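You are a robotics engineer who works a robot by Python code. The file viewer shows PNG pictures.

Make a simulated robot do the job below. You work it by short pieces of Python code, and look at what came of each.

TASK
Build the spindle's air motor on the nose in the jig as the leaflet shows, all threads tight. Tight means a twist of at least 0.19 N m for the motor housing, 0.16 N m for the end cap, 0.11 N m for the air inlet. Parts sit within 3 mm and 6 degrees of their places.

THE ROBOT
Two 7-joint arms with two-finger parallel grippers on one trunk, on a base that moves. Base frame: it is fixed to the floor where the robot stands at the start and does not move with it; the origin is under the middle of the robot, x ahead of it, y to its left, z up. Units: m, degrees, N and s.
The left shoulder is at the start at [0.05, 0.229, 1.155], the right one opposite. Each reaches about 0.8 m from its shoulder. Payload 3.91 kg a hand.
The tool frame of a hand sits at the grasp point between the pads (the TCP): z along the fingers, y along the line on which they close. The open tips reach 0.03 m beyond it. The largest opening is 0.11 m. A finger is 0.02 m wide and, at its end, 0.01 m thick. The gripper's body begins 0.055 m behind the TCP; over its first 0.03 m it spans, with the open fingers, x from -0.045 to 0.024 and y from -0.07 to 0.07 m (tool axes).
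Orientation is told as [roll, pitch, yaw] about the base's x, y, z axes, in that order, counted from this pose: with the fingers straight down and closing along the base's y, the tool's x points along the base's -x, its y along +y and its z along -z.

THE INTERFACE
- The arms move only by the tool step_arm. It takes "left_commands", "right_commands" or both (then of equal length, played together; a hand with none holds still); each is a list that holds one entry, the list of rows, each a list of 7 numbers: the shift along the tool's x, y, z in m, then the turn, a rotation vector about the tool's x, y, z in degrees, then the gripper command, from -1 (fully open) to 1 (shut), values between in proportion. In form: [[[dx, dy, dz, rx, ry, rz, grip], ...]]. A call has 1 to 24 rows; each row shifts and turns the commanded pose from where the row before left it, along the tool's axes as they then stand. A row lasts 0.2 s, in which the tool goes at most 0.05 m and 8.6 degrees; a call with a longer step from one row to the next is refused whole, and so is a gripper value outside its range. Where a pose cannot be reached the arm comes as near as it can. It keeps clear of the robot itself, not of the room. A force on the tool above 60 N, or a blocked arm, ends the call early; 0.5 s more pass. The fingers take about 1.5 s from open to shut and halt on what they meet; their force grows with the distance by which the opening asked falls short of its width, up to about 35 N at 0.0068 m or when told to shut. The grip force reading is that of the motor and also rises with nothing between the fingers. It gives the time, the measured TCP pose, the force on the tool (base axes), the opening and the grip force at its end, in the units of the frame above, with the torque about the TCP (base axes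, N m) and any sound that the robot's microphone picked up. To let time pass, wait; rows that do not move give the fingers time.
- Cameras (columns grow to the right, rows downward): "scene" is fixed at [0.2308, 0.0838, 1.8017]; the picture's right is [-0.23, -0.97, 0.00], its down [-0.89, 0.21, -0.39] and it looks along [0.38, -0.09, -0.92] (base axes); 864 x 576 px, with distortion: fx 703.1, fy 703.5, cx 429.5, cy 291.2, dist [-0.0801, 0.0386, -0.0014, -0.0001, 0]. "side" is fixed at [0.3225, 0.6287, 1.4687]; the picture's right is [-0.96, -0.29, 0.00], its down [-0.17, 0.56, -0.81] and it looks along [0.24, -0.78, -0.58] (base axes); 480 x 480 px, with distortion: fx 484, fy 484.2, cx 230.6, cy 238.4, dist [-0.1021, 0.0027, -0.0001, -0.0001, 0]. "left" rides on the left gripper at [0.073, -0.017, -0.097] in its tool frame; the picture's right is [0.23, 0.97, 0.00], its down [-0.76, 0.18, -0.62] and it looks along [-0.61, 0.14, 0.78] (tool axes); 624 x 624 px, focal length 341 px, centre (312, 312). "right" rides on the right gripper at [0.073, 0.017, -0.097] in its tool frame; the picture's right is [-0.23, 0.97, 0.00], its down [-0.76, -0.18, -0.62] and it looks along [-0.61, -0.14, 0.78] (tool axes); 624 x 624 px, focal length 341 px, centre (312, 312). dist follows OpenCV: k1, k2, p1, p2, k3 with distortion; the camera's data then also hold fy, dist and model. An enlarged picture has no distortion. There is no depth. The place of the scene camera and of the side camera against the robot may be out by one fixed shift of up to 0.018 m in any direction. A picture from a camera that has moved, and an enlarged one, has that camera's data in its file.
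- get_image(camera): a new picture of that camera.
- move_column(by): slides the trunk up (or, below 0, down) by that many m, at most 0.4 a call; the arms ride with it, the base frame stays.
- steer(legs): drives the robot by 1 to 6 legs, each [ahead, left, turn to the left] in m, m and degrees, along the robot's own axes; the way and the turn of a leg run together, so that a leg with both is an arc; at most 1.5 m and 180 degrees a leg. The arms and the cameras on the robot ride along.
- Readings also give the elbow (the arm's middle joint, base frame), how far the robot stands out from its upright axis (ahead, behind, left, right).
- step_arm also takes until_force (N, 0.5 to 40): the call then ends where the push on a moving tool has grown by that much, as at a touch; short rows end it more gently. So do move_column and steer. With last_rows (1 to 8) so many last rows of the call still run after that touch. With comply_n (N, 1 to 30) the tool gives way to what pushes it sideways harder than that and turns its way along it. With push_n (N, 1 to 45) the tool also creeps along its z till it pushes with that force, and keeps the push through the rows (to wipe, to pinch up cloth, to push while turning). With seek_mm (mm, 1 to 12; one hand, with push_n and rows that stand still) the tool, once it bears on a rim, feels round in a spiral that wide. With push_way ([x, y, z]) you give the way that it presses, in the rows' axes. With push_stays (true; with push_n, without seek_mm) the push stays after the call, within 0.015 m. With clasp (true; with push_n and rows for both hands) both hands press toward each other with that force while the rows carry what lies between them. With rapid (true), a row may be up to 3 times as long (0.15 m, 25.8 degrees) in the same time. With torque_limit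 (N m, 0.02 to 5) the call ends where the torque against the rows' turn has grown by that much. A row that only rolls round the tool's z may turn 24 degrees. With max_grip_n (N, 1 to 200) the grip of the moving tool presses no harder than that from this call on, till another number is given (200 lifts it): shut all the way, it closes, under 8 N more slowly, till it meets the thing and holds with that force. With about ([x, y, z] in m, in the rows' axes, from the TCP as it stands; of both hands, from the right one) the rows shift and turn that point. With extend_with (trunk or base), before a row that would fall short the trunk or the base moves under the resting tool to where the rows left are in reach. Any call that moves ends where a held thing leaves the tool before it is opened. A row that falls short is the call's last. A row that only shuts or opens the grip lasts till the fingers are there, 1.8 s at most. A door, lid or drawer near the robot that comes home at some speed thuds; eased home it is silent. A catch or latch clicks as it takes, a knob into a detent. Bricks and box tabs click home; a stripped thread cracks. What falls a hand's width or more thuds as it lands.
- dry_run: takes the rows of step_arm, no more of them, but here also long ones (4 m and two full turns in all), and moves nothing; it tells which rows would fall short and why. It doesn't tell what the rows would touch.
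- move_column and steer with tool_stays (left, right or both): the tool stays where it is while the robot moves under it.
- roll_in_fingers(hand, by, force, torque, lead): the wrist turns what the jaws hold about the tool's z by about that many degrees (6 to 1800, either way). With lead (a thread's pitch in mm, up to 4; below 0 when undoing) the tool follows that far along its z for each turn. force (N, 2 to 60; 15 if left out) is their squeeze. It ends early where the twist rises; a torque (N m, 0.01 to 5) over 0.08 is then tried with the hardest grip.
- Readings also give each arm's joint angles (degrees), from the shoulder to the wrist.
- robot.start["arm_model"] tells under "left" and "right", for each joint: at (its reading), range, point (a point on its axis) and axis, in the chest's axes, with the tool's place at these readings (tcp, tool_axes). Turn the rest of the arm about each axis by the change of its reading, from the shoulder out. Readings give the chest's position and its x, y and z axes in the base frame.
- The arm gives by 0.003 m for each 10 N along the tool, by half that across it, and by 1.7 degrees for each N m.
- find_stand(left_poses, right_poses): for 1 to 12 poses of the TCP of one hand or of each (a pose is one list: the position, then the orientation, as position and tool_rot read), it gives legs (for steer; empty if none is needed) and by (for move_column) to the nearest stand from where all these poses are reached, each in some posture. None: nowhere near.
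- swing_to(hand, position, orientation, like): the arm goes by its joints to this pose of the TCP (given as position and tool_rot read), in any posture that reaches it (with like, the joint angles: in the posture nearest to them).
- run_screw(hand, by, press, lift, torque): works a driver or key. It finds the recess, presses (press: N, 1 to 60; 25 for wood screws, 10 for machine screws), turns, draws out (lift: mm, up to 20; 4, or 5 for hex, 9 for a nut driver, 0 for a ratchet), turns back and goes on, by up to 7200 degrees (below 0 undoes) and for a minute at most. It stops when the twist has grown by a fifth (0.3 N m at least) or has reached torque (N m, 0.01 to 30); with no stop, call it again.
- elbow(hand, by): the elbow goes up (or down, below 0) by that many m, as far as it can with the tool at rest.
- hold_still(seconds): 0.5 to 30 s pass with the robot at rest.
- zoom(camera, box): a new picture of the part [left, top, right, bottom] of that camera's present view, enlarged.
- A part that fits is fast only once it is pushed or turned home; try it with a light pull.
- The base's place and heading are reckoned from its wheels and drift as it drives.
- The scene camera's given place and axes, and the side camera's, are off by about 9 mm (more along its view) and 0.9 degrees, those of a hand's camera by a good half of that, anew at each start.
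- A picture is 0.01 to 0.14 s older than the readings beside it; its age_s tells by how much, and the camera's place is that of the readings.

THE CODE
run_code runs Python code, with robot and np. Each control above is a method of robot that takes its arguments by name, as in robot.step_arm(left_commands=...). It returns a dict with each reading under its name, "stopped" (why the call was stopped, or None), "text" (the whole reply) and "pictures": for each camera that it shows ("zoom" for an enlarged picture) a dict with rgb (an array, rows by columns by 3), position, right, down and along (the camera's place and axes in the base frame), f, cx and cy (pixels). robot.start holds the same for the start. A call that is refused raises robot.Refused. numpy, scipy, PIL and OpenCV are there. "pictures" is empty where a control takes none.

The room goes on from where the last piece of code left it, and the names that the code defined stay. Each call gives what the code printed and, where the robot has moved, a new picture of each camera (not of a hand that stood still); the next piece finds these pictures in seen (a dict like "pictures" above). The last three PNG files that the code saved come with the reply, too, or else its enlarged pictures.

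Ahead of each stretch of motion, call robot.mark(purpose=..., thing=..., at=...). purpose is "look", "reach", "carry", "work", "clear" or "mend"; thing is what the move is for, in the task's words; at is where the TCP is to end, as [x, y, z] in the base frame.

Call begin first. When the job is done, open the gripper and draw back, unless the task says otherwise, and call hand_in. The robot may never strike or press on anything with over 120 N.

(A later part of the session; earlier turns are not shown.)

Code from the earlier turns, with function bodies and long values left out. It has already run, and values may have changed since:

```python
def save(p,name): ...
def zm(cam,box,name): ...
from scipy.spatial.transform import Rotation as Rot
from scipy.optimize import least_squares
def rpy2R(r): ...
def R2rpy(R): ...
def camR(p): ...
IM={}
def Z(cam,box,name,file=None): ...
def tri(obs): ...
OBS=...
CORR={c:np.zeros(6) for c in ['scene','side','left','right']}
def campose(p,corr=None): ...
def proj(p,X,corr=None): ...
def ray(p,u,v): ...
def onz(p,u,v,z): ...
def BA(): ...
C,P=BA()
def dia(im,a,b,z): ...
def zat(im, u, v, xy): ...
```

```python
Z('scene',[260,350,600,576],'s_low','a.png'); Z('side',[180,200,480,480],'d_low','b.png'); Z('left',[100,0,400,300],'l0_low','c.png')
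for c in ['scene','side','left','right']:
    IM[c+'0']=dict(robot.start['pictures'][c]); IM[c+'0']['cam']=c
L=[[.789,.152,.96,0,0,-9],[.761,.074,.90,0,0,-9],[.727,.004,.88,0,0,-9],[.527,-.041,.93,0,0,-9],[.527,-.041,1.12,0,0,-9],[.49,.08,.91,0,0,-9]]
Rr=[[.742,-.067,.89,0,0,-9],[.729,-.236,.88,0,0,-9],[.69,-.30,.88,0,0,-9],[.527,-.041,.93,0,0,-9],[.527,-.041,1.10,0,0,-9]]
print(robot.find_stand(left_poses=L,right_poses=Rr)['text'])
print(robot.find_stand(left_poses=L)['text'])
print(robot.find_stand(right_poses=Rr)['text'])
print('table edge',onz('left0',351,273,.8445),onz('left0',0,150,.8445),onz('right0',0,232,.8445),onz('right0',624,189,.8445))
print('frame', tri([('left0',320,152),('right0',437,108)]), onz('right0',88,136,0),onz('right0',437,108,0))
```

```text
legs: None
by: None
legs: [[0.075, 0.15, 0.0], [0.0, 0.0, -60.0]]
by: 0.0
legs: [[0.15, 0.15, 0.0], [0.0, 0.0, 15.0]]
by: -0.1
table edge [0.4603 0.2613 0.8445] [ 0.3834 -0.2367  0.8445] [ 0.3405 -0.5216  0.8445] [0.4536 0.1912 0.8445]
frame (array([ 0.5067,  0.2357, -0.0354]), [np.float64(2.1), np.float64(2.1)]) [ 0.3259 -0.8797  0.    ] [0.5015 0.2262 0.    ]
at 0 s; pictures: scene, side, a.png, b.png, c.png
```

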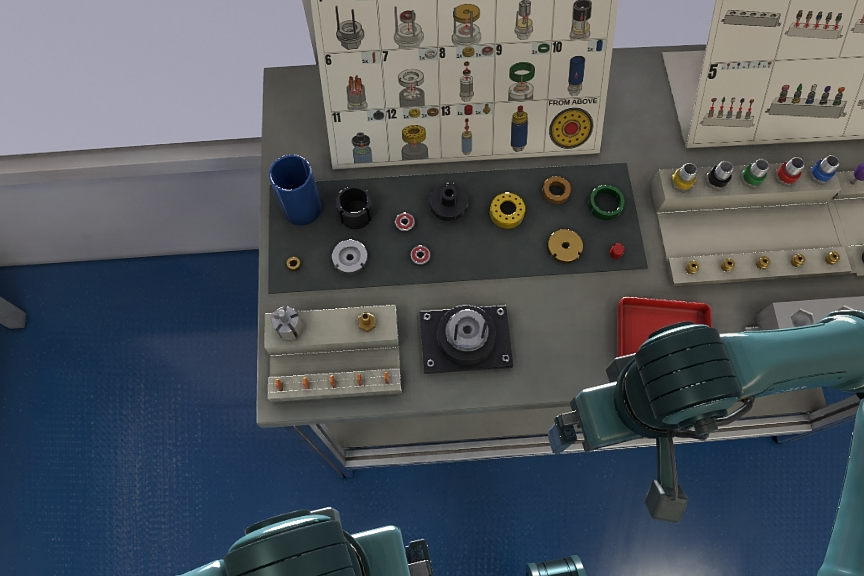

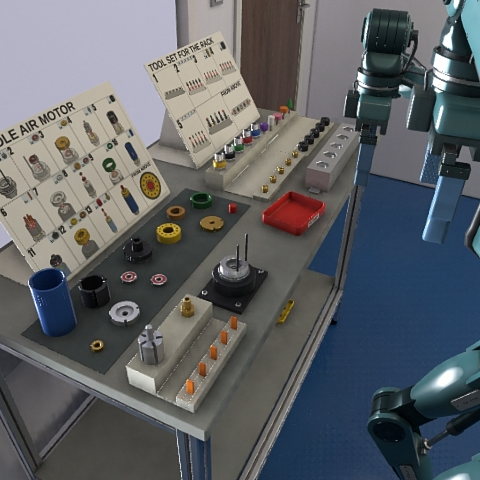

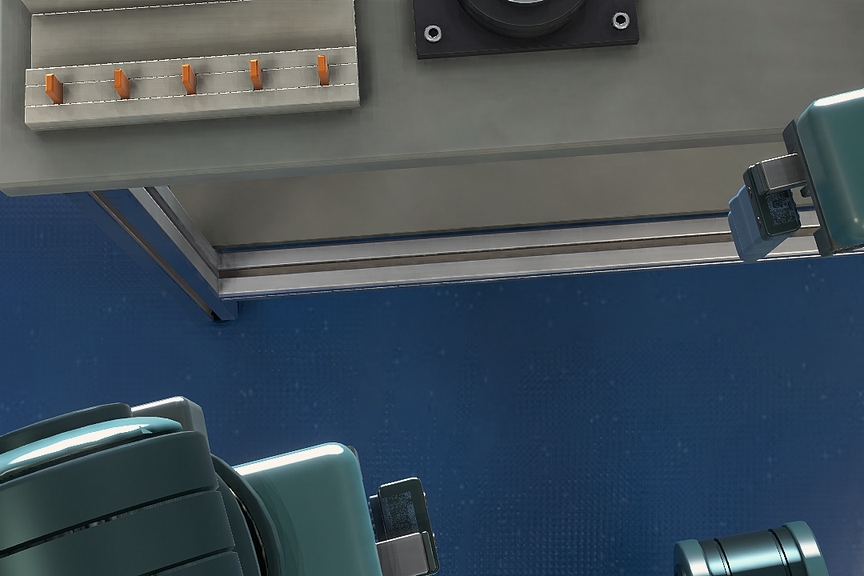

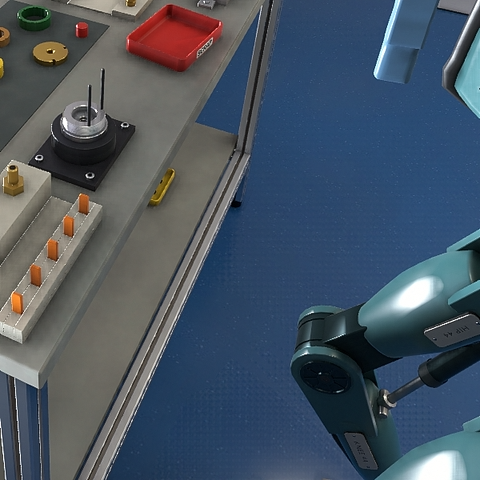

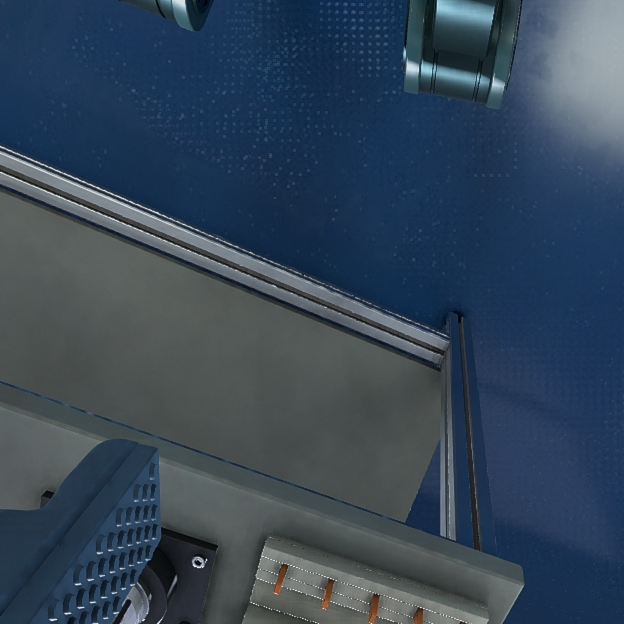

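```python
print('rknee',tri([('s_low',750,545),('d_low',318,318),('right0',288,4)]))
print('lknee',onz('l0_low',455,100,0.5),onz('l0_low',455,100,0.6),'rknee',onz('s_low',750,530,.5),onz('s_low',750,530,.6))
print('rail',tri([('s_low',222,297),('l0_low',445,340)]))
AM=robot.start['arm_model']
def fk(h,q):
    m=AM[h]; R=np.eye(3); t=np.zeros(3); pts=[]
    for a,p,ax,qq in zip(m['at'],m['point'],m['axis'],q):
        p=np.array(p); ax=np.array(ax)/np.linalg.norm(ax); pts.append(R@p+t)
        Ri=Rot.from_rotvec(ax*np.radians(qq-a)).as_matrix()
        t=R@(p-Ri@p)+t; R=R@Ri
    return R@np.array(m['tcp'])+t, R@np.array(m['tool_axes']).T, pts
def ik(h,pos,R,q0=None):
    m=AM[h]; lo,hi=np.array(m['range']).T; q0=np.array(m['at'] if q0 is None else q0); q0=np.clip(q0,lo+3.1,hi-3.1)
    def res(q):
        p,Rq,_=fk(h,q); return np.r_[(p-pos)*1000,np.degrees(Rot.from_matrix(Rq.T@R).as_rotvec())*3,(q-q0)*0.002]
    s=least_squares(res,q0,bounds=(lo+3,hi-3)); return s.x,np.linalg.norm(s.fun[:6])
T={'brgN':(.668,-.007,.878),'fpl':(.635,-.221,.878),'rotor':(.586,.195,.945),'cyl':(.761,.074,.90),'V1':(.513,.224,.91),'V5':(.491,.08,.91),'spacer':(.697,.179,.878),'green':(.69,-.303,.88),'hous':(.789,.152,.96),'ecap':(.742,-.067,.89),'felt':(.729,-.236,.88),'jiglo':(.527,-.041,.93),'jighi':(.527,-.041,1.12)}
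def evalstand(h,bx,by,hd,dz=0,T=T):
    Rb=Rot.from_euler('z',hd,degrees=True).as_matrix()
    for n,p in T.items():
        pc=Rb.T@(np.array(p)-[bx,by,1.1557+dz]); q,e=ik(h,pc,Rb.T@rpy2R([0,0,-9]))
        el=Rb@fk(h,q)[2][3]+[bx,by,1.1557+dz]
        print('  ',n,q.round(0),round(e,1),'elbow',el.round(2))
print('right'); evalstand('right',.22,.17,-9)
print('left'); evalstand('left',.16,-.27,-9)
```

```text
rknee (array([ 0.1912, -0.1389,  0.5177]), [np.float64(4.2), np.float64(12.5), np.float64(9.7)])
lknee [0.1969 0.147  0.5   ] [0.1945 0.145  0.6   ] rknee [ 0.2033 -0.1421  0.5   ] [ 0.2065 -0.1251  0.6   ]
rail (array([0.4877, 0.2095, 0.1893]), [np.float64(2.2), np.float64(2.2)])
right
   brgN [  74.   30.  -84.   94. -104.   89. -116.] 0.0 elbow [ 0.48 -0.24  1.08]
   fpl [  70.   58.  -79.   95. -101.   85. -144.] 0.0 elbow [ 0.36 -0.34  1.1 ]
   rotor [ 81.   2. -85.  96. -99.  96. -86.] 0.0 elbow [ 0.54 -0.1   1.11]
   cyl [  80.    6.  -86.   60. -100.   88. -126.] 0.0 elbow [ 0.53 -0.12  1.1 ]
   V1 [  76.   -3.  -89.  105. -103.   95.  -73.] 0.0 elbow [ 0.53 -0.08  1.08]
   V5 [  71.   25.  -85.  129. -105.   98.  -78.] 0.0 elbow [ 0.49 -0.22  1.06]
   spacer [  78.   -3.  -89.   67. -102.   87. -110.] 0.0 elbow [ 0.54 -0.07  1.09]
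   green [  73.   52.  -79.   70.  -99.   85. -163.] 0.0 elbow [ 0.39 -0.33  1.1 ]
   hous [  88.  -14.  -85.   33.  -96.   91. -133.] 0.0 elbow [ 0.54 -0.02  1.15]
   ecap [  77.   27.  -83.   73. -101.   88. -134.] 0.0 elbow [ 0.49 -0.23  1.1 ]
   felt [  75.   43.  -81.   67. -100.   85. -156.] 0.0 elbow [ 0.44 -0.29  1.1 ]
   jiglo [  72.   49.  -78.  130. -100.   96. -101.] 0.0 elbow [ 0.41 -0.31  1.09]
   jighi [ 97.  44. -65. 122. -69. 112. -97.] 0.0 elbow [ 0.43 -0.3   1.19]
left
   brgN [  98.   60. -117.   97.  -88.   70. -144.] 0.0 elbow [0.45 0.18 1.17]
   fpl [  96.   30. -113.   97.  -88.   69. -115.] 0.0 elbow [0.54 0.04 1.17]
   rotor [  48.   95.  -55.  102.  -90.   83. -169.] 10.0 elbow [0.29 0.25 1.17]
   cyl [  84.   55.  -93.   65.  -90.   81. -169.] 0.2 elbow [0.48 0.16 1.13]
   V1 [  47.  108.  -69.  112.  -90.   67. -169.] 18.2 elbow [0.24 0.25 1.22]
   V5 [ 102.  102. -113.  132.  -99.   83. -148.] 0.0 elbow [0.25 0.26 1.14]
   spacer [  91.   72. -109.   78.  -90.   72. -169.] 18.4 elbow [0.4  0.22 1.15]
   green [  93.   12. -112.   72.  -80.   71. -123.] 0.0 elbow [ 0.56 -0.05  1.17]
   hous [  95.   57. -101.   61.  -90.   82. -169.] 34.1 elbow [0.47 0.17 1.17]
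   ecap [  95.   43. -113.   77.  -81.   72. -148.] 0.0 elbow [0.51 0.11 1.17]
   felt [  93.   20. -112.   69.  -79.   71. -133.] 0.0 elbow [ 0.55 -0.01  1.16]
   jiglo [ 105.   74. -115.  132.  -94.   80. -122.] 0.0 elbow [0.39 0.22 1.17]
   jighi [ 123.   70.  -95.  124.  -65.  105. -123.] 0.0 elbow [0.39 0.21 1.22]
at 0 s; pictures: none, as the robot has not moved
```

```python
for dz in (0,0.05):
    print('dz',dz); evalstand('right',.21,.19,0,dz)
for yaw in (-100,-80,-45,0,45,80,100):
    q,e=ik('right',np.array([.527-.21,-.041-.19,1.0-1.1557]),rpy2R([0,0,yaw])); print(yaw,q.round(0),round(e,1))
P_=[[p[0],p[1],p[2],0,0,-9] for p in list(T.values())[1:]]
print(robot.find_stand(right_poses=P_)['text'])
```

```text
dz 0
   brgN [  71.   45.  -81.  101. -104.   88. -115.] 0.0 elbow [ 0.48 -0.24  1.08]
   fpl [  67.   74.  -79.   99.  -98.   81. -145.] 0.0 elbow [ 0.36 -0.33  1.12]
   rotor [ 79.  15. -82. 105. -99.  97. -82.] 0.0 elbow [ 0.56 -0.1   1.1 ]
   cyl [  79.   22.  -83.   72. -101.   89. -122.] 0.0 elbow [ 0.55 -0.14  1.1 ]
   V1 [  74.   10.  -87.  113. -105.   97.  -69.] 0.0 elbow [ 0.56 -0.07  1.07]
   V5 [  68.   39.  -82.  136. -106.   98.  -76.] 0.0 elbow [ 0.5  -0.22  1.06]
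   spacer [  76.   13.  -86.   79. -103.   88. -105.] 0.0 elbow [ 0.56 -0.09  1.08]
   green [  70.   67.  -77.   74.  -96.   82. -165.] 0.0 elbow [ 0.39 -0.32  1.11]
   hous [  86.    6.  -83.   54.  -97.   93. -124.] 0.0 elbow [ 0.57 -0.05  1.14]
   ecap [  75.   43.  -80.   81. -101.   88. -133.] 0.0 elbow [ 0.49 -0.24  1.1 ]
   felt [  72.   58.  -78.   72.  -98.   84. -157.] 0.0 elbow [ 0.44 -0.29  1.1 ]
   jiglo [  69.   65.  -76.  135.  -99.   93. -102.] 0.0 elbow [ 0.4  -0.31  1.11]
   jighi [ 99.  60. -66. 127. -66. 112. -98.] 0.0 elbow [ 0.43 -0.3   1.19]
dz 0.05
   brgN [  67.   43.  -84.   98. -108.   82. -116.] 0.0 elbow [ 0.48 -0.24  1.11]
   fpl [  63.   71.  -82.   96. -100.   74. -146.] 0.0 elbow [ 0.37 -0.33  1.15]
   rotor [  74.   16.  -86.  104. -105.   93.  -84.] 0.0 elbow [ 0.55 -0.1   1.12]
   cyl [  74.   21.  -85.   69. -103.   84. -123.] 0.0 elbow [ 0.55 -0.13  1.13]
   V1 [  68.   10.  -91.  111. -112.   93.  -71.] 0.0 elbow [ 0.55 -0.07  1.09]
   V5 [  63.   39.  -87.  133. -115.   93.  -79.] 0.0 elbow [ 0.48 -0.22  1.09]
   spacer [  72.   12.  -89.   75. -107.   83. -106.] 0.0 elbow [ 0.55 -0.08  1.11]
   green [  65.   64.  -79.   70.  -96.   76. -166.] 0.0 elbow [ 0.4  -0.31  1.15]
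   hous [  82.    6.  -85.   52.  -99.   88. -125.] 0.0 elbow [ 0.57 -0.05  1.16]
   ecap [  71.   41.  -82.   78. -103.   82. -134.] 0.0 elbow [ 0.49 -0.23  1.13]
   felt [  68.   55.  -80.   69.  -99.   78. -158.] 0.0 elbow [ 0.44 -0.28  1.14]
   jiglo [  64.   65.  -81.  133. -108.   87. -103.] 0.0 elbow [ 0.4  -0.31  1.14]
   jighi [ 85.  61. -60. 132. -75. 110. -98.] 0.0 elbow [ 0.43 -0.3   1.2 ]
-100 [ 78.  65. -69. 135. -86. 101. -10.] 0.0
-80 [ 78.  65. -69. 135. -86. 101. -30.] 0.0
-45 [ 77.  64. -68. 135. -86. 101. -65.] 0.0
0 [  77.   64.  -67.  135.  -86.  102. -110.] 0.0
45 [  76.   64.  -67.  135.  -87.  102. -155.] 0.0
80 [  73.   55.  -62.  139.  -89.  112. -169.] 43.5
100 [  84.   49.  -75.  141.  -88.  112. -169.] 84.7
legs: [[0.075, 0.0, 0.0], [0.0, 0.0, 60.0]]
by: 0.0
at 0 s; pictures: scene, side
```

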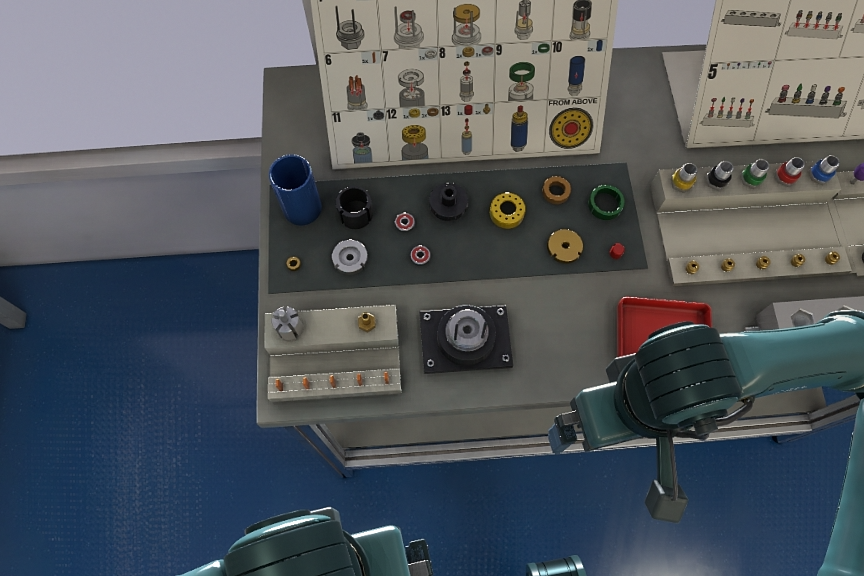

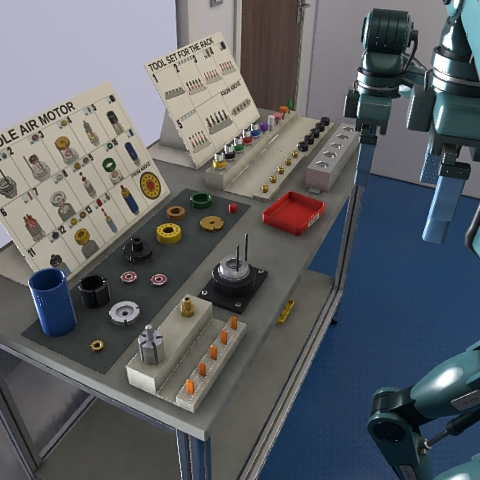

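```python
LOG=[]; ST={'r':robot.start}
def upd(r,tag=''):
    if 'right_position' in r or 'left_position' in r:
        d=dict(ST['r']); d.update(r); ST['r']=d
    LOG.append((tag,{k:v for k,v in r.items() if k!='pictures'})); return r
def pose(h='right'):
    r=ST['r']; return np.array(r[h+'_position']),rpy2R(r[h+'_tool_rot'])
def g_of(gap): return float(np.clip(1-2*gap/0.11,-1,1))
GRIP={'left':-1.,'right':-1.}
def show(r,h='right'):
    print('t',r.get('time_s'),'pos',r.get(h+'_position'),'rot',r.get(h+'_tool_rot'),'F',r.get(h+'_ft_force'),'T',r.get(h+'_ft_torque'),'gap',r.get(h+'_finger_gap'),'gf',r.get(h+'_gripper_force'),'q',r.get(h+'_joint angles'),'chest',r.get('chest position'),'stopped',r.get('stopped'))
    known=('time_s','left_','right_','trunk travel','robot x','stands out','chest ')
    for l in r['text'].split('\n'):
        if not l.startswith(known): print('   >>',l)
def smooth_path(pts,rad=0.04):
    pts=[np.array(p,float) for p in pts]; out=[pts[0]]
    for i in range(1,len(pts)-1):
        a,b,c=pts[i-1],pts[i],pts[i+1]; la=np.linalg.norm(a-b); lc=np.linalg.norm(c-b)
        ra=min(rad,la*(.5 if i>1 else .7)); rc=min(rad,lc*(.5 if i<len(pts)-2 else .7))
        A=b+(a-b)/la*ra; Cc=b+(c-b)/lc*rc
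        for t in np.linspace(0,1,12): out.append((1-t)**2*A+2*t*(1-t)*b+t*t*Cc)
    out.append(pts[-1]); return np.array(out)
def plan(wps,rpy=None,grip=None,h='right',step=0.035,rad=0.04,rot_span=(0,1),grip_span=(0,1),n=None,start=None):
    p0,Ra=start if start is not None else pose(h); Rb=Ra if rpy is None else rpy2R(rpy)
    path=smooth_path([p0]+list(wps),rad); s=np.r_[0,np.cumsum(np.linalg.norm(np.diff(path,axis=0),axis=1))]
    rv=Rot.from_matrix(Ra.T@Rb).as_rotvec(); ang=np.degrees(np.linalg.norm(rv))
    if n is None: n=int(np.clip(np.ceil(max(s[-1]/step,ang/6.5/(rot_span[1]-rot_span[0])))+2,2,24))
    w=np.ones(n); 
    if n>=4: w[0]=w[-1]=.35; w[1]=w[-2]=.75 if n>=6 else 1
    u=np.cumsum(w)/w.sum(); g0=GRIP[h]; g1=g0 if grip is None else grip
    rows=[];pp,Rp=p0,Ra
    for ui in u:
        p=np.array([np.interp(ui*s[-1],s,path[:,k]) for k in range(3)])
        ur=np.clip((ui-rot_span[0])/(rot_span[1]-rot_span[0]),0,1); ug=np.clip((ui-grip_span[0])/(grip_span[1]-grip_span[0]),0,1)
        R=Ra@Rot.from_rotvec(rv*ur).as_matrix()
        rows.append([*map(float,Rp.T@(p-pp)),*map(float,np.degrees(Rot.from_matrix(Rp.T@R).as_rotvec())),float(g0+(g1-g0)*ug)]); pp,Rp=p,R
    return rows
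def run(rows,h='right',tag='',quiet=False,**kw):
    r=robot.step_arm(**{h+'_commands':[rows]},**kw); GRIP[h]=rows[-1][6]; upd(r,tag)
    if not quiet: show(r,h)
    return r
def dry(rows,h='right'):
    print(robot.dry_run(**{h+'_commands':[rows]})['text'])
rows=plan([(0.22,0.27,1.15),(0.20,0.32,1.02)],h='left',rad=.08)
dry(rows,'left')
```

```text
left hand would fall short: row 7, 8, 9, 10, 11 (row 7: joint 4 at its end (1 is at the shoulder); short by 0.01 m and 0.0 degrees; the last pose is in reach with the trunk moved by -0.1 m; with extend_with the robot looks for a place from which the rows are in reach)
at 0 s; pictures: scene, side
```

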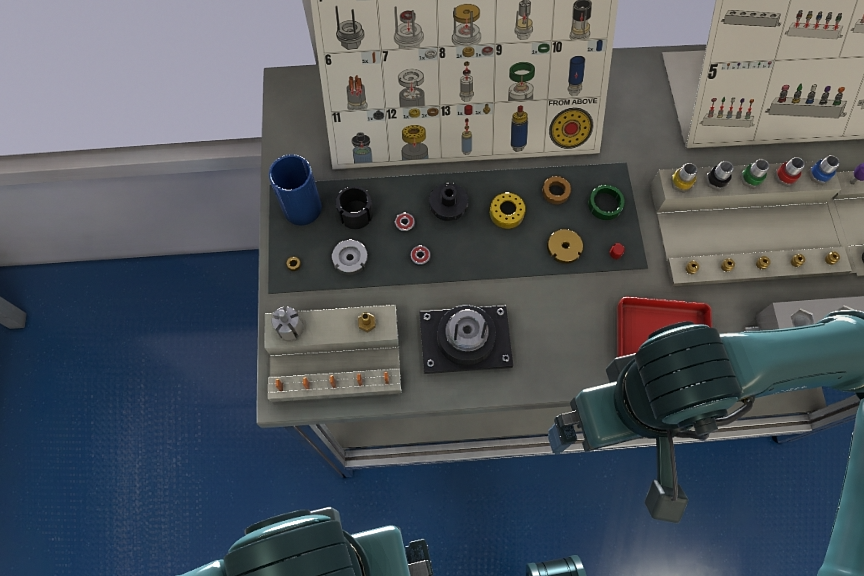

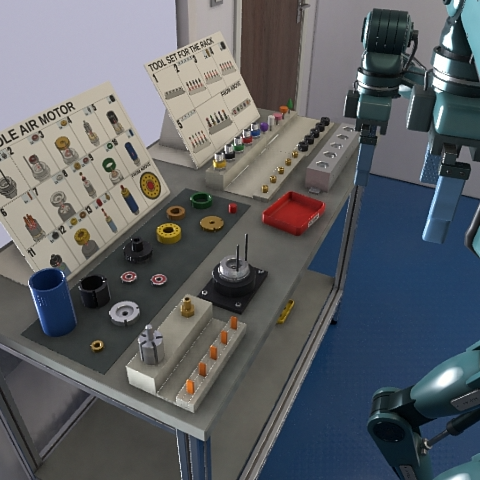

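```python
rows=plan([(0.27,0.28,1.13),(0.26,0.33,0.98)],h='left',rad=.08)
t=robot.dry_run(left_commands=[rows])['text']; print(t)
if 'fall short:' not in t:
    robot.mark(purpose='clear',thing='left hand, out of the way of the bench',at=[0.26,0.33,0.98])
    r=run(rows,'left','park')
    robot.mark(purpose='reach',thing='bearing (stand at the bench)',at=[0.526,0.055,1.122])
    r=upd(robot.steer(legs=[[0.20,0.19,0.0]]),'steer'); print(r['text'])
```

```text
every row is in reach
t 2.8 pos [0.2584, 0.3281, 0.9781] rot [0.0, 0.0, 0.0] F [0.3, 0.5, 0.1] T [0.01, -0.01, 0.04] gap 0.1097 gf 0.0 q [103.6, 94.8, -99.6, 143.0, -87.4, 93.2, -131.6] chest [0.0013, 0.0016, 1.1551] stopped None
   >> left joints allow a turn about the tool's z of: [40.0, -300.0]
time_s: 9.2
left_position: [0.4309, 0.493, 0.9783]
left_tool_rot: [0.0, 0.0, 0.1]
left_ft_force: [0.7, -0.4, -0.3]
left_ft_torque: [-0.02, 0.04, 0.01]
left_finger_gap: 0.1097
left_gripper_force: 0.1
left_joint angles: [103.7, 94.9, -99.5, 143.0, -87.3, 93.3, -131.6]
left_elbow: [0.2129, 0.702, 1.1467]
right_position: [0.4976, 0.0281, 1.1213]
right_tool_rot: [0.2, 0.0, 0.2]
right_ft_force: [-0.1, -0.9, -0.5]
right_ft_torque: [-0.01, 0.0, -0.02]
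right_finger_gap: 0.1099
right_gripper_force: 0.1
right_joint angles: [92.7, 37.4, -59.7, 122.0, -69.8, 115.2, -90.1]
right_elbow: [0.4815, -0.238, 1.1788]
trunk travel left (down, up): [-0.374, 0.129]
robot x, y, heading: [0.1731, 0.1658, 0.1]
stands out: [0.379, 0.295, 0.602, 0.473]
chest position: [0.1724, 0.1632, 1.155]
chest axes: [[1.0, 0.0017, 0.0], [-0.0017, 1.0, 0.0], [0.0, 0.0, 1.0]]
stops so far: 1
stopped in leg 1: the robot was blocked (the scanner: something stands in the base's way); the commanded pose is now the measured one
at 9 s; pictures: scene, right, left, side
```

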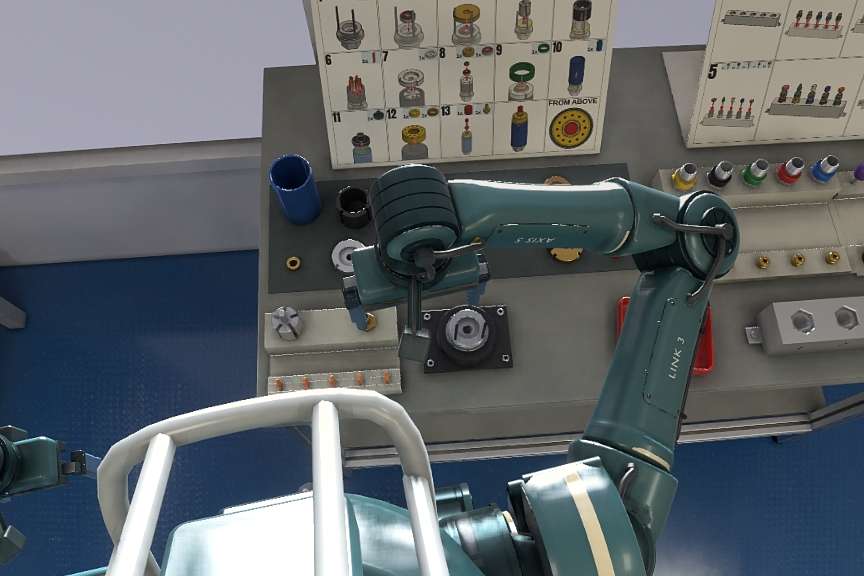

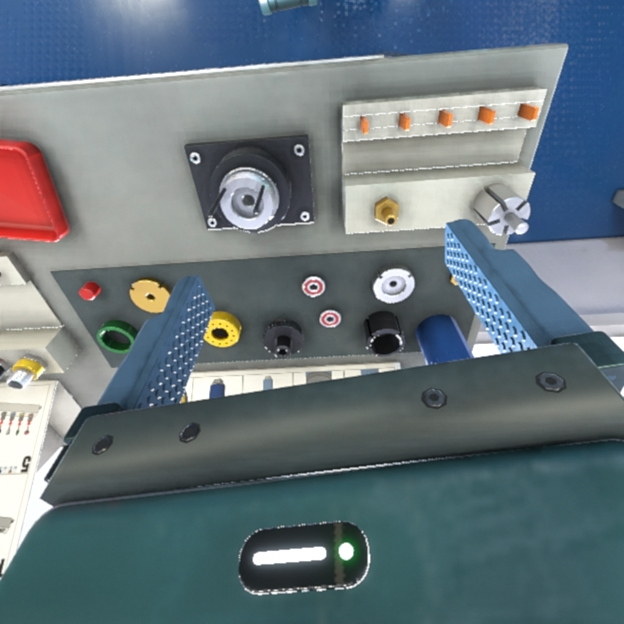

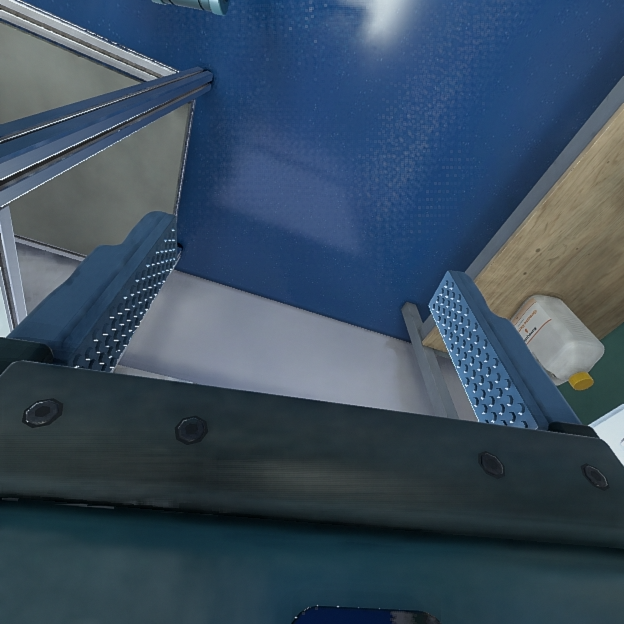

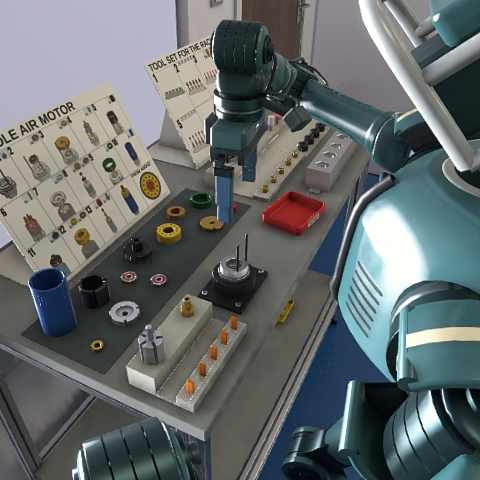

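```python
print(robot.dry_run(right_commands=[plan([(.789,.152,1.05),(.789,.152,.96)],rpy=[0,0,-9],step=.05)])['text'])
for hd in (0,12): 
    print(hd); evalstand('right',.1728,.164,hd)
```

```text
every row is in reach
0
   brgN [  73.   37.  -82.   91. -103.   88. -118.] 0.0 elbow [ 0.47 -0.24  1.08]
   fpl [  69.   65.  -78.   93.  -99.   83. -144.] 0.0 elbow [ 0.36 -0.34  1.11]
   rotor [ 81.  10. -83.  94. -99.  96. -88.] 0.0 elbow [ 0.53 -0.1   1.11]
   cyl [  80.   13.  -85.   55. -100.   87. -129.] 0.0 elbow [ 0.53 -0.11  1.11]
   V1 [  76.    6.  -87.  102. -104.   95.  -75.] 0.0 elbow [ 0.52 -0.08  1.08]
   V5 [  71.   33.  -82.  127. -105.   97.  -80.] 0.0 elbow [ 0.48 -0.22  1.07]
   spacer [  78.    4.  -87.   63. -102.   86. -112.] 0.0 elbow [ 0.53 -0.07  1.09]
   green [  72.   59.  -78.   67.  -97.   84. -164.] 0.0 elbow [ 0.39 -0.32  1.11]
   hous [  88.  -10.  -85.   22.  -96.   91. -139.] 0.0 elbow [0.52 0.01 1.15]
   ecap [  77.   34.  -82.   69. -100.   87. -136.] 0.0 elbow [ 0.48 -0.22  1.1 ]
   felt [  75.   49.  -79.   63.  -99.   85. -158.] 0.0 elbow [ 0.43 -0.29  1.1 ]
   jiglo [  71.   57.  -76.  127.  -99.   95. -102.] 0.0 elbow [ 0.4  -0.31  1.1 ]
   jighi [ 98.  52. -68. 120. -71. 112. -99.] 0.0 elbow [ 0.43 -0.3   1.19]
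12
   brgN [  69.   56.  -79.  103. -103.   87. -112.] 0.0 elbow [ 0.5  -0.25  1.09]
   fpl [  68.   86.  -82.  102.  -95.   76. -142.] 0.0 elbow [ 0.37 -0.34  1.14]
   rotor [ 78.  25. -80. 106. -99.  98. -80.] 0.0 elbow [ 0.57 -0.1   1.1 ]
   cyl [  77.   34.  -81.   74. -101.   89. -120.] 0.0 elbow [ 0.56 -0.15  1.1 ]
   V1 [  73.   19.  -84.  113. -105.   97.  -67.] 0.0 elbow [ 0.57 -0.07  1.07]
   V5 [  67.   48.  -79.  137. -105.   96.  -72.] 0.0 elbow [ 0.52 -0.22  1.07]
   spacer [  75.   23.  -84.   80. -103.   88. -103.] 0.0 elbow [ 0.57 -0.09  1.08]
   green [  67.   81.  -79.   78.  -91.   78. -162.] 0.0 elbow [ 0.4  -0.33  1.13]
   hous [  85.   18.  -81.   56.  -98.   93. -122.] 0.0 elbow [ 0.58 -0.06  1.13]
   ecap [  72.   55.  -78.   84. -100.   87. -130.] 0.0 elbow [ 0.5  -0.25  1.1 ]
   felt [  69.   71.  -77.   77.  -95.   82. -154.] 0.0 elbow [ 0.44 -0.31  1.12]
   jiglo [ 69.  76. -77. 137. -98.  89. -99.] 0.0 elbow [ 0.42 -0.32  1.13]
   jighi [103.  70. -69. 129. -65. 112. -95.] 0.0 elbow [ 0.44 -0.3   1.19]
at 9 s; pictures: scene, side
```

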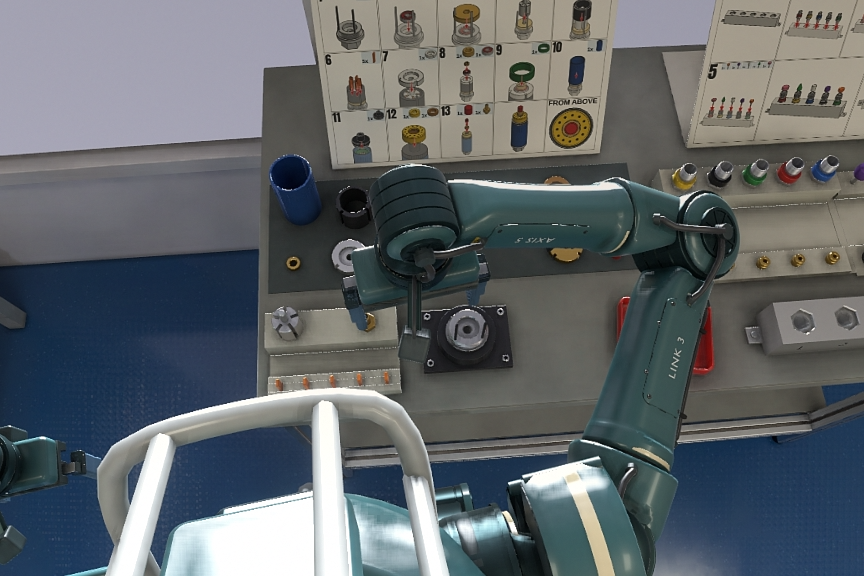

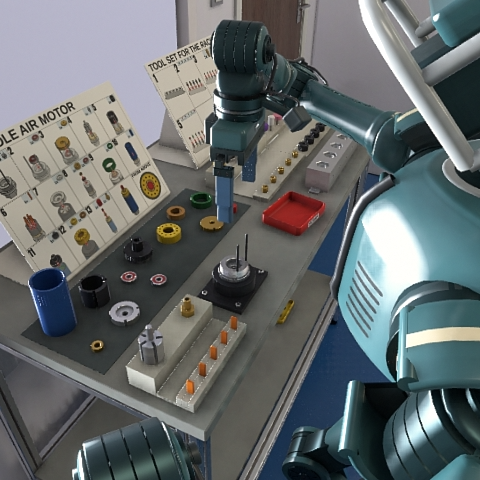

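```python
robot.mark(purpose='reach',thing='bearing (stand at the bench)',at=[0.512,0.069,1.121])
r=upd(robot.steer(legs=[[0.0,0.0,7.0]]),'turn'); print(r['text'])
```

```text
time_s: 10.2
left_position: [0.3868, 0.5201, 0.9779]
left_tool_rot: [0.0, -0.1, 7.3]
left_ft_force: [0.1, -0.9, 0.6]
left_ft_torque: [0.0, 0.01, -0.02]
left_finger_gap: 0.1097
left_gripper_force: 0.1
left_joint angles: [103.8, 94.9, -99.5, 143.0, -87.3, 93.3, -131.6]
left_elbow: [0.1505, 0.7036, 1.1491]
right_position: [0.5119, 0.0699, 1.1199]
right_tool_rot: [0.1, 0.0, 7.2]
right_ft_force: [-0.3, -0.7, 0.6]
right_ft_torque: [0.02, 0.01, -0.01]
right_finger_gap: 0.1099
right_gripper_force: 0.0
right_joint angles: [92.8, 37.3, -59.7, 122.0, -69.8, 115.2, -90.1]
right_elbow: [0.5259, -0.1975, 1.1783]
trunk travel left (down, up): [-0.374, 0.129]
robot x, y, heading: [0.1743, 0.1622, 7.0]
stands out: [0.379, 0.295, 0.602, 0.473]
chest position: [0.1724, 0.163, 1.155]
chest axes: [[0.9921, 0.1253, -0.0001], [-0.1253, 0.9921, 0.0002], [0.0001, -0.0002, 1.0]]
stops so far: 1
at 10 s; pictures: scene, right, left, side
```

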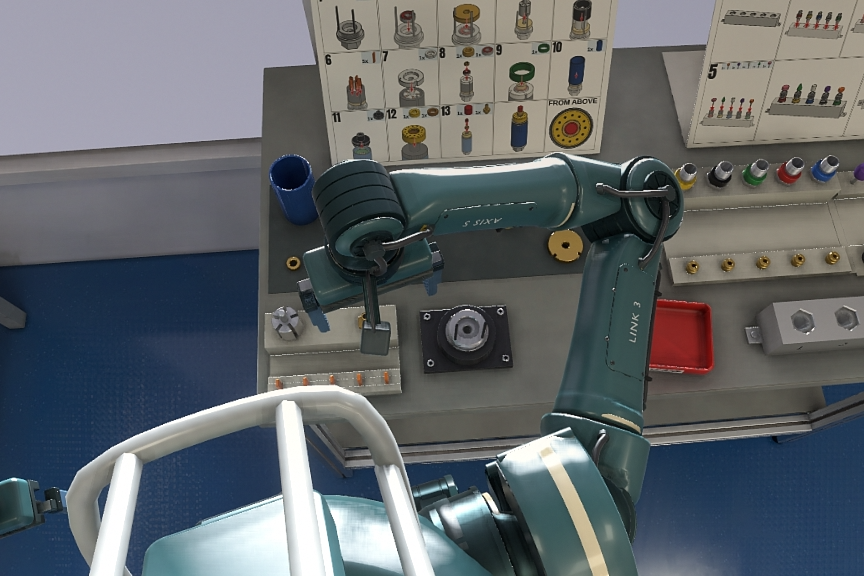

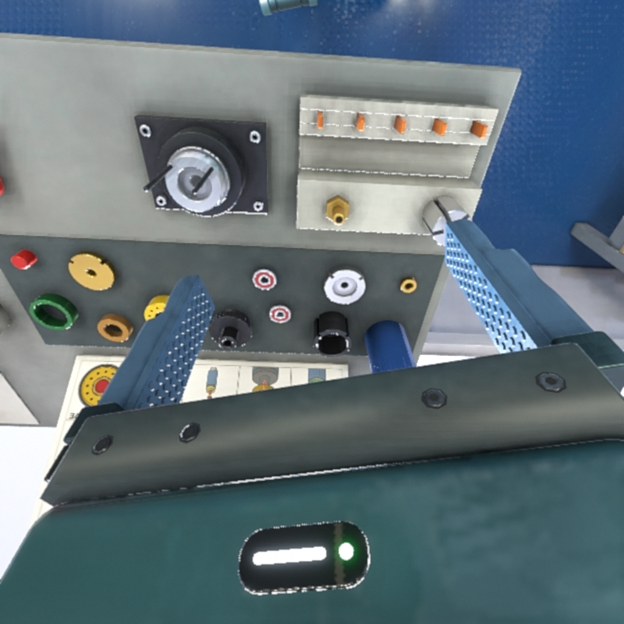

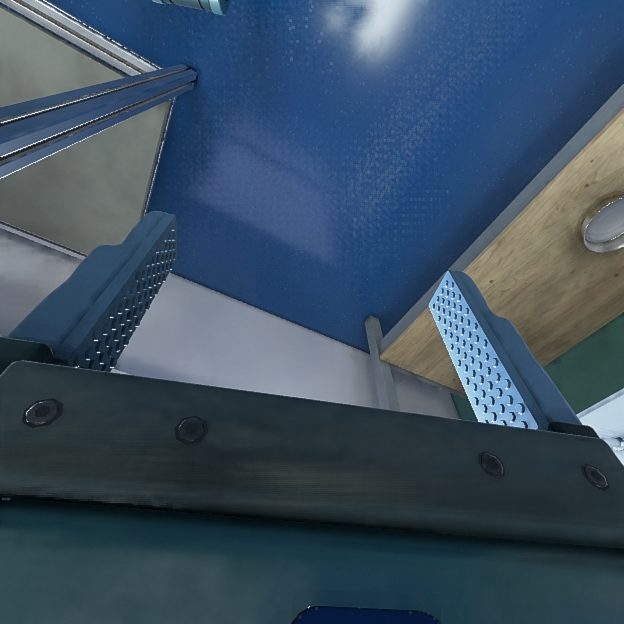

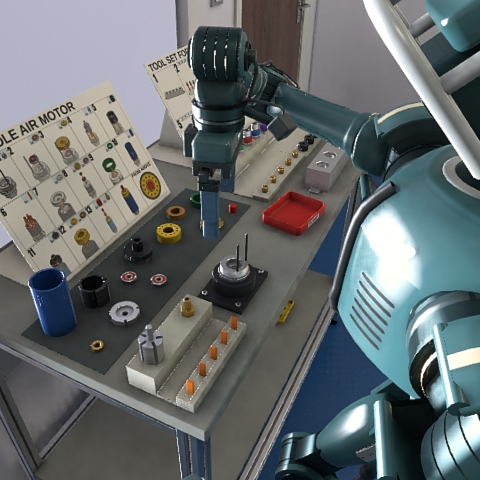

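```python
def Z(cam,box,name,file=None):
    p=robot.zoom(camera=cam,box=[float(b) for b in box])['pictures']['zoom']
    p=dict(p); p['cam']=cam; p['st']={k:v for k,v in ST['r'].items() if k not in('pictures','text','arm_model')}; p['view']=len(LOG); IM[name]=p
    if file: save(p,file)
    return p
def rel(p,h='right'):
    R=rpy2R(p['st'][h+'_tool_rot']); t=np.array(p['st'][h+'_position'])
    return R.T@(p['position']-t), (R.T@camR(p)).T
Z('right',[130,100,275,245],'r1_jig','a.png'); Z('right',[295,70,500,275],'r1_rack','b.png'); Z('right',[205,220,425,440],'r1_L','c.png')
print(rel(IM['r1_jig'])); print(IM['r1_jig']['position'])
Z('right',[0,220,160,380],'r1_R')
print(robot.get_image(camera='right')['pictures']['right']['position'])
```

```text
(array([ 0.0725,  0.0173, -0.0981]), array([[-0.2269,  0.9739, -0.0005],
       [-0.7613, -0.1776, -0.6236],
       [-0.6074, -0.1412,  0.7818]]))
[0.4378 0.0778 1.218 ]
[0.4378 0.0778 1.218 ]
at 10 s; pictures: a.png, b.png, c.png
```

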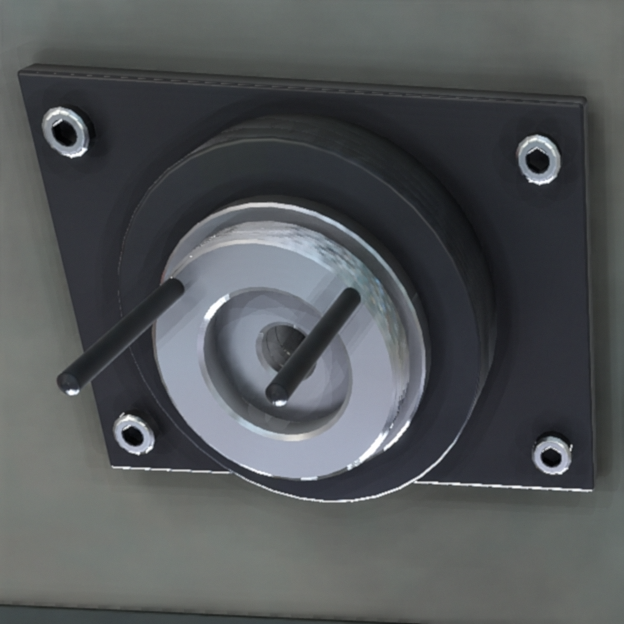

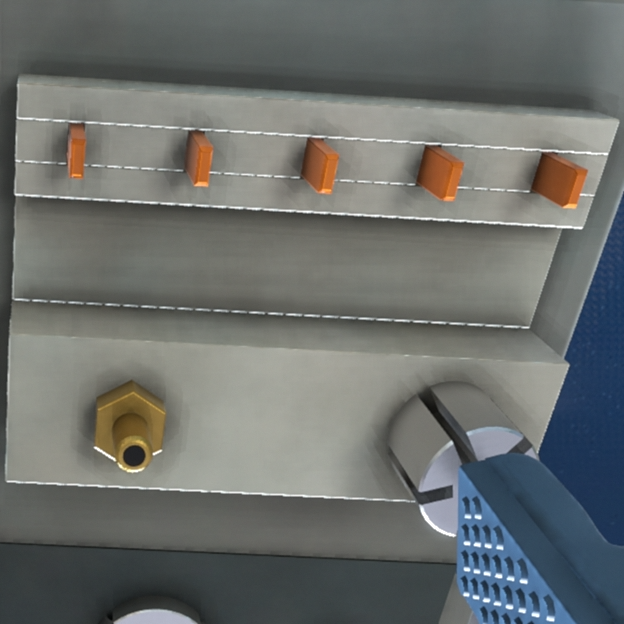

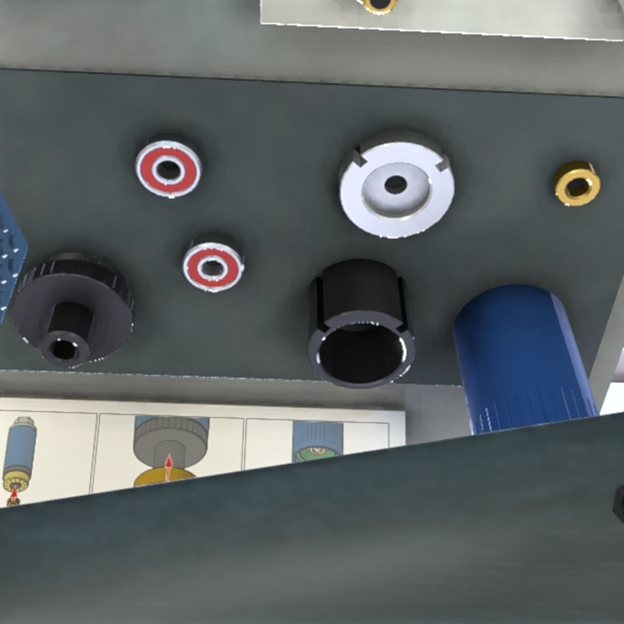

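```python
save(IM['r1_R'],'a.png'); Z('right',[140,255,244,359],'r1_f1','b.png'); Z('right',[420,200,524,304],'r1_f2','c.png')
```

```text
at 10 s; pictures: a.png, b.png, c.png
```

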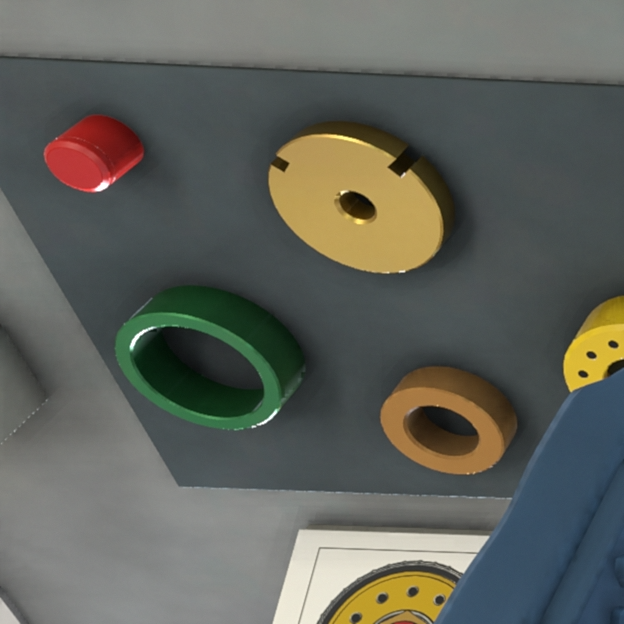

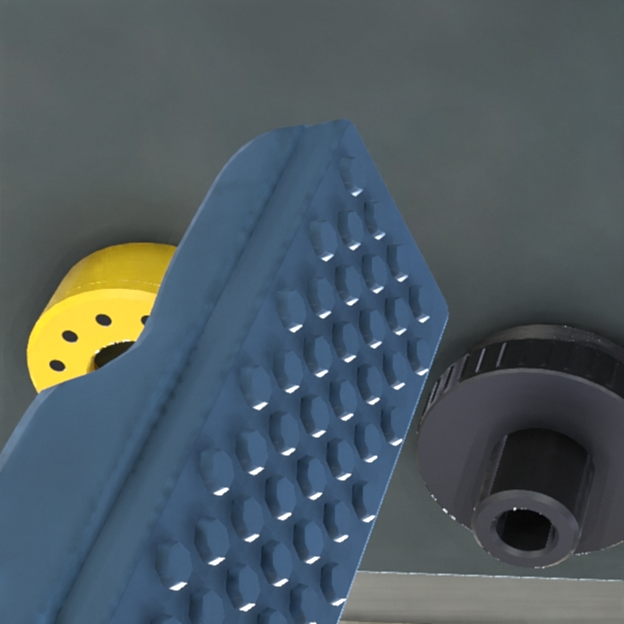

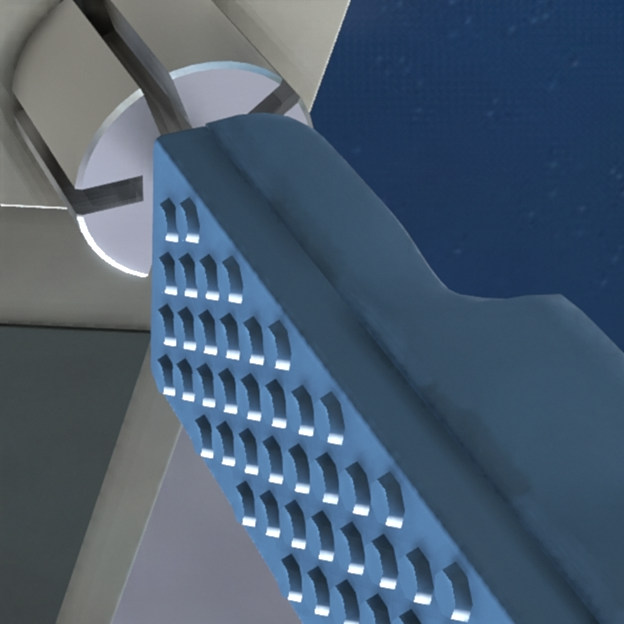

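```python
add={'bNR':[('r1_jig',65,132)],'bNL':[('r1_jig',539,160)],'bFR':[('r1_jig',133,435)],'bFL':[('r1_jig',551,456)],
'pinR':[('r1_jig',69,384)],'pinL':[('r1_jig',277,395)],
'V5':[('r1_rack',77,158)],'V4':[('r1_rack',203,167)],'V3':[('r1_rack',329,175)],'V2':[('r1_rack',454,181)],'V1':[('r1_rack',578,189)],
'inlet':[('r1_rack',134,455)],'brgN':[('r1_L',168,169)],'brgF':[('r1_L',213,267)],'spacer':[('r1_L',578,187)],'rplate':[('r1_L',397,189)],'cyl':[('r1_L',362,348)],
'ecap':[('r1_L',64,349),('r1_f1',524,529)],'red':[('r1_R',75,164)],'fplate':[('r1_R',355,205)],'green':[('r1_R',195,369)],'felt':[('r1_R',441,430)]}
for k,v in add.items(): OBS[k]+=v
OBS['matFR']=[('d_R',260,64),('s_R',808,33),('r1_R',178,486)]
for n,p in IM.items():
    if 'view' not in p: p['view']=0
NOMt=np.array([0.0728,0.0171,-0.0970]); NOMR=np.array([[-0.2277,0.9737,0],[-0.7612,-0.178,-0.6235],[-0.6073,-0.142,0.7818]]).T
U_,_,V_=np.linalg.svd(NOMR); NOMR=U_@V_
FING=[('r1_f1',350,120,1,-1),('r1_f1',449,312,-1,-1),('r1_f2',155,138,1,1),('r1_f2',151,372,-1,1)]
VC={}  # per-view correction (world frame shift, rotvec about camera)
def campose(p,corr=None,vc=None):
    c=(corr or CORR)[p['cam']]
    if '_R' not in p:
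        U,_,Vt=np.linalg.svd(camR(p)); p['_R']=U@Vt
    R=p['_R']; o=np.array(p['position'])+R@c[:3]; R=R@Rot.from_rotvec(c[3:]).as_matrix()
    v=(VC if vc is None else vc).get((p['cam'],p['view'])) if p['cam'] in('left','right') else None
    if v is not None: o=o+v[:3]; R=Rot.from_rotvec(v[3:]).as_matrix()@R
    return o,R
def pj(p,oR,X):
    q=(np.atleast_2d(X)-oR[0])@oR[1]; return np.c_[p['cx']+p['f']*q[:,0]/q[:,2],p['cy']+p['f']*q[:,1]/q[:,2]]
def proj(p,X):
    if isinstance(p,str): p=IM[p]
    return pj(p,campose(p),X)
def handeye(corr=None):
    c=(corr or CORR)['right']; return NOMt+NOMR@c[:3], NOMR@Rot.from_rotvec(c[3:]).as_matrix()
LEVEL=[['bFL','bFR','bNR','bNL'],['pinL','pinR'],['brgN','brgF'],['V1','V2','V3','V4','V5']]
def BA(verbose=True):
    names=list(OBS); cams=list(CORR)
    views=sorted({(IM[im]['cam'],IM[im]['view']) for n in names for im,_,_ in OBS[n] if IM[im]['cam'] in('left','right')})
    ims=sorted({im for n in names for im,_,_ in OBS[n]}|{f[0] for f in FING})
    x0=np.r_[np.concatenate([CORR[c] for c in cams]),np.concatenate([VC.get(v,np.zeros(6)) for v in views]),np.concatenate([tri(OBS[n])[0] for n in names]),0.0095,0.03,0.055]
    k=24+6*len(views)
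    def un(x): return {c:x[6*i:6*i+6] for i,c in enumerate(cams)},{v:x[24+6*i:30+6*i] for i,v in enumerate(views)},{n:x[k+3*i:k+3+3*i] for i,n in enumerate(names)},x[-3:]
    def res(x):
        C,V,P,fg=un(x); r=[]; cp={im:campose(IM[im],C,V) for im in ims}
        for n in names:
            for im,u,v in OBS[n]: r+=list((pj(IM[im],cp[im],P[n])[0]-[u,v])/1.2)
        for c in cams:
            s=1.5 if c in('scene','side') else .5
            r+=list(C[c][:3]/(0.007*s))+list(C[c][3:]/np.radians(0.6*s))
        for v in views:
            sg=np.array([.004,.004,.001]+list(np.radians([.1,.1,.4]))) if v[1]==0 else np.array([.0005]*3+list(np.radians([.07]*3)))
            r+=list(V[v]/sg)
        for g in LEVEL:
            z=np.array([P[n][2] for n in g]); r+=list((z-z.mean())/0.0002)
        he=handeye(C)
        for im,u,v,sx,sy in FING: r+=list((pj(IM[im],he,[sx*fg[0],sy*fg[2],fg[1]])[0]-[u,v])/4)
        r+=[(fg[0]-.0095)/.001,(fg[1]-.03)/.0007,(fg[2]-.055)/.0004]
        return np.array(r)
    s=least_squares(res,x0,x_scale=0.001,loss='soft_l1',f_scale=2)
    C,V,P,fg=un(s.x); print('cost',s.cost,len(s.fun),'finger',fg)
    CORR.update(C); VC.update(V)
    if verbose:
        for c in C: print(c,C[c][:3]*1000,np.degrees(C[c][3:]))
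        for v in V: print(v,V[v][:3]*1000,np.degrees(V[v][3:]))
        for n in P: print(n,P[n],np.round(max(np.linalg.norm(proj(im,P[n])[0]-[u,v]) for im,u,v in OBS[n]),1))
        print([np.round(pj(IM[im],handeye(),[sx*fg[0],sy*fg[2],fg[1]])[0]-[u,v],1) for im,u,v,sx,sy in FING], handeye()[0])
    return P
P=BA()
```

```text
cost 39.150224187520216 276 finger [0.0094 0.03   0.0549]
scene [  1.3697 -17.5444   3.7065] [-1.9641  0.1562 -0.3664]
side [-10.4782   2.5921   5.5705] [ 0.0004  0.4133 -0.8755]
left [ 0.2303 -2.2123  1.5879] [-0.5267  0.0133  0.1517]
right [-3.8523 -0.9471 -7.7951] [0.0906 0.033  0.0373]
('left', 0) [-0.9432  0.0781 -0.2073] [ 0.0211 -0.0412 -0.1925]
('right', 0) [-2.9703 -0.3167 -0.1275] [-0.0121 -0.0264 -0.0279]
('right', 3) [0.0062 0.014  0.0913] [0.0053 0.0157 0.0102]
bFL [0.5663 0.0025 0.8583] 1.3
bFR [ 0.5499 -0.1013  0.8583] 1.5
bNR [ 0.4822 -0.0906  0.8583] 1.6
bNL [0.4986 0.0132 0.8583] 1.5
pinL [ 0.5124 -0.0235  0.9619] 0.6
pinR [ 0.5066 -0.0594  0.9619] 0.6
brgN [ 0.6645 -0.0102  0.8537] 1.2
brgF [0.723  0.0007 0.8537] 1.5
inlet [0.5659 0.0875 0.9171] 0.7
rotor [0.5832 0.1922 0.9495] 0.9
spacer [0.6941 0.1758 0.8537] 0.2
red [ 0.6035 -0.2974  0.863 ] 1.9
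fplate [ 0.6304 -0.2247  0.8559] 1.2
V1 [0.5104 0.2211 0.8885] 1.1
V2 [0.5046 0.1851 0.8885] 1.1
V3 [0.4992 0.1491 0.8885] 0.5
V4 [0.4935 0.1132 0.8885] 1.1
V5 [0.4877 0.0772 0.8885] 1.3
ecap [ 0.738  -0.071   0.8885] 1.6
yel [ 0.7055 -0.1552  0.8647] 0.2
felt [ 0.7236 -0.2394  0.8584] 0.5
green [ 0.684  -0.3063  0.8638] 2.3
hous [0.7863 0.1485 0.9488] 0.4
cyl [0.7574 0.0699 0.8837] 1.3
rplate [0.6849 0.0924 0.8563] 2.1
matFR [ 0.7505 -0.3666  0.8449] 1.9
[array([-0.5, -0.4]), array([-0.1, -1. ]), array([-0.6,  0.4]), array([0.9, 0.8])] [ 0.0791  0.0146 -0.1025]
at 10 s; pictures: none, as the robot has not moved
```

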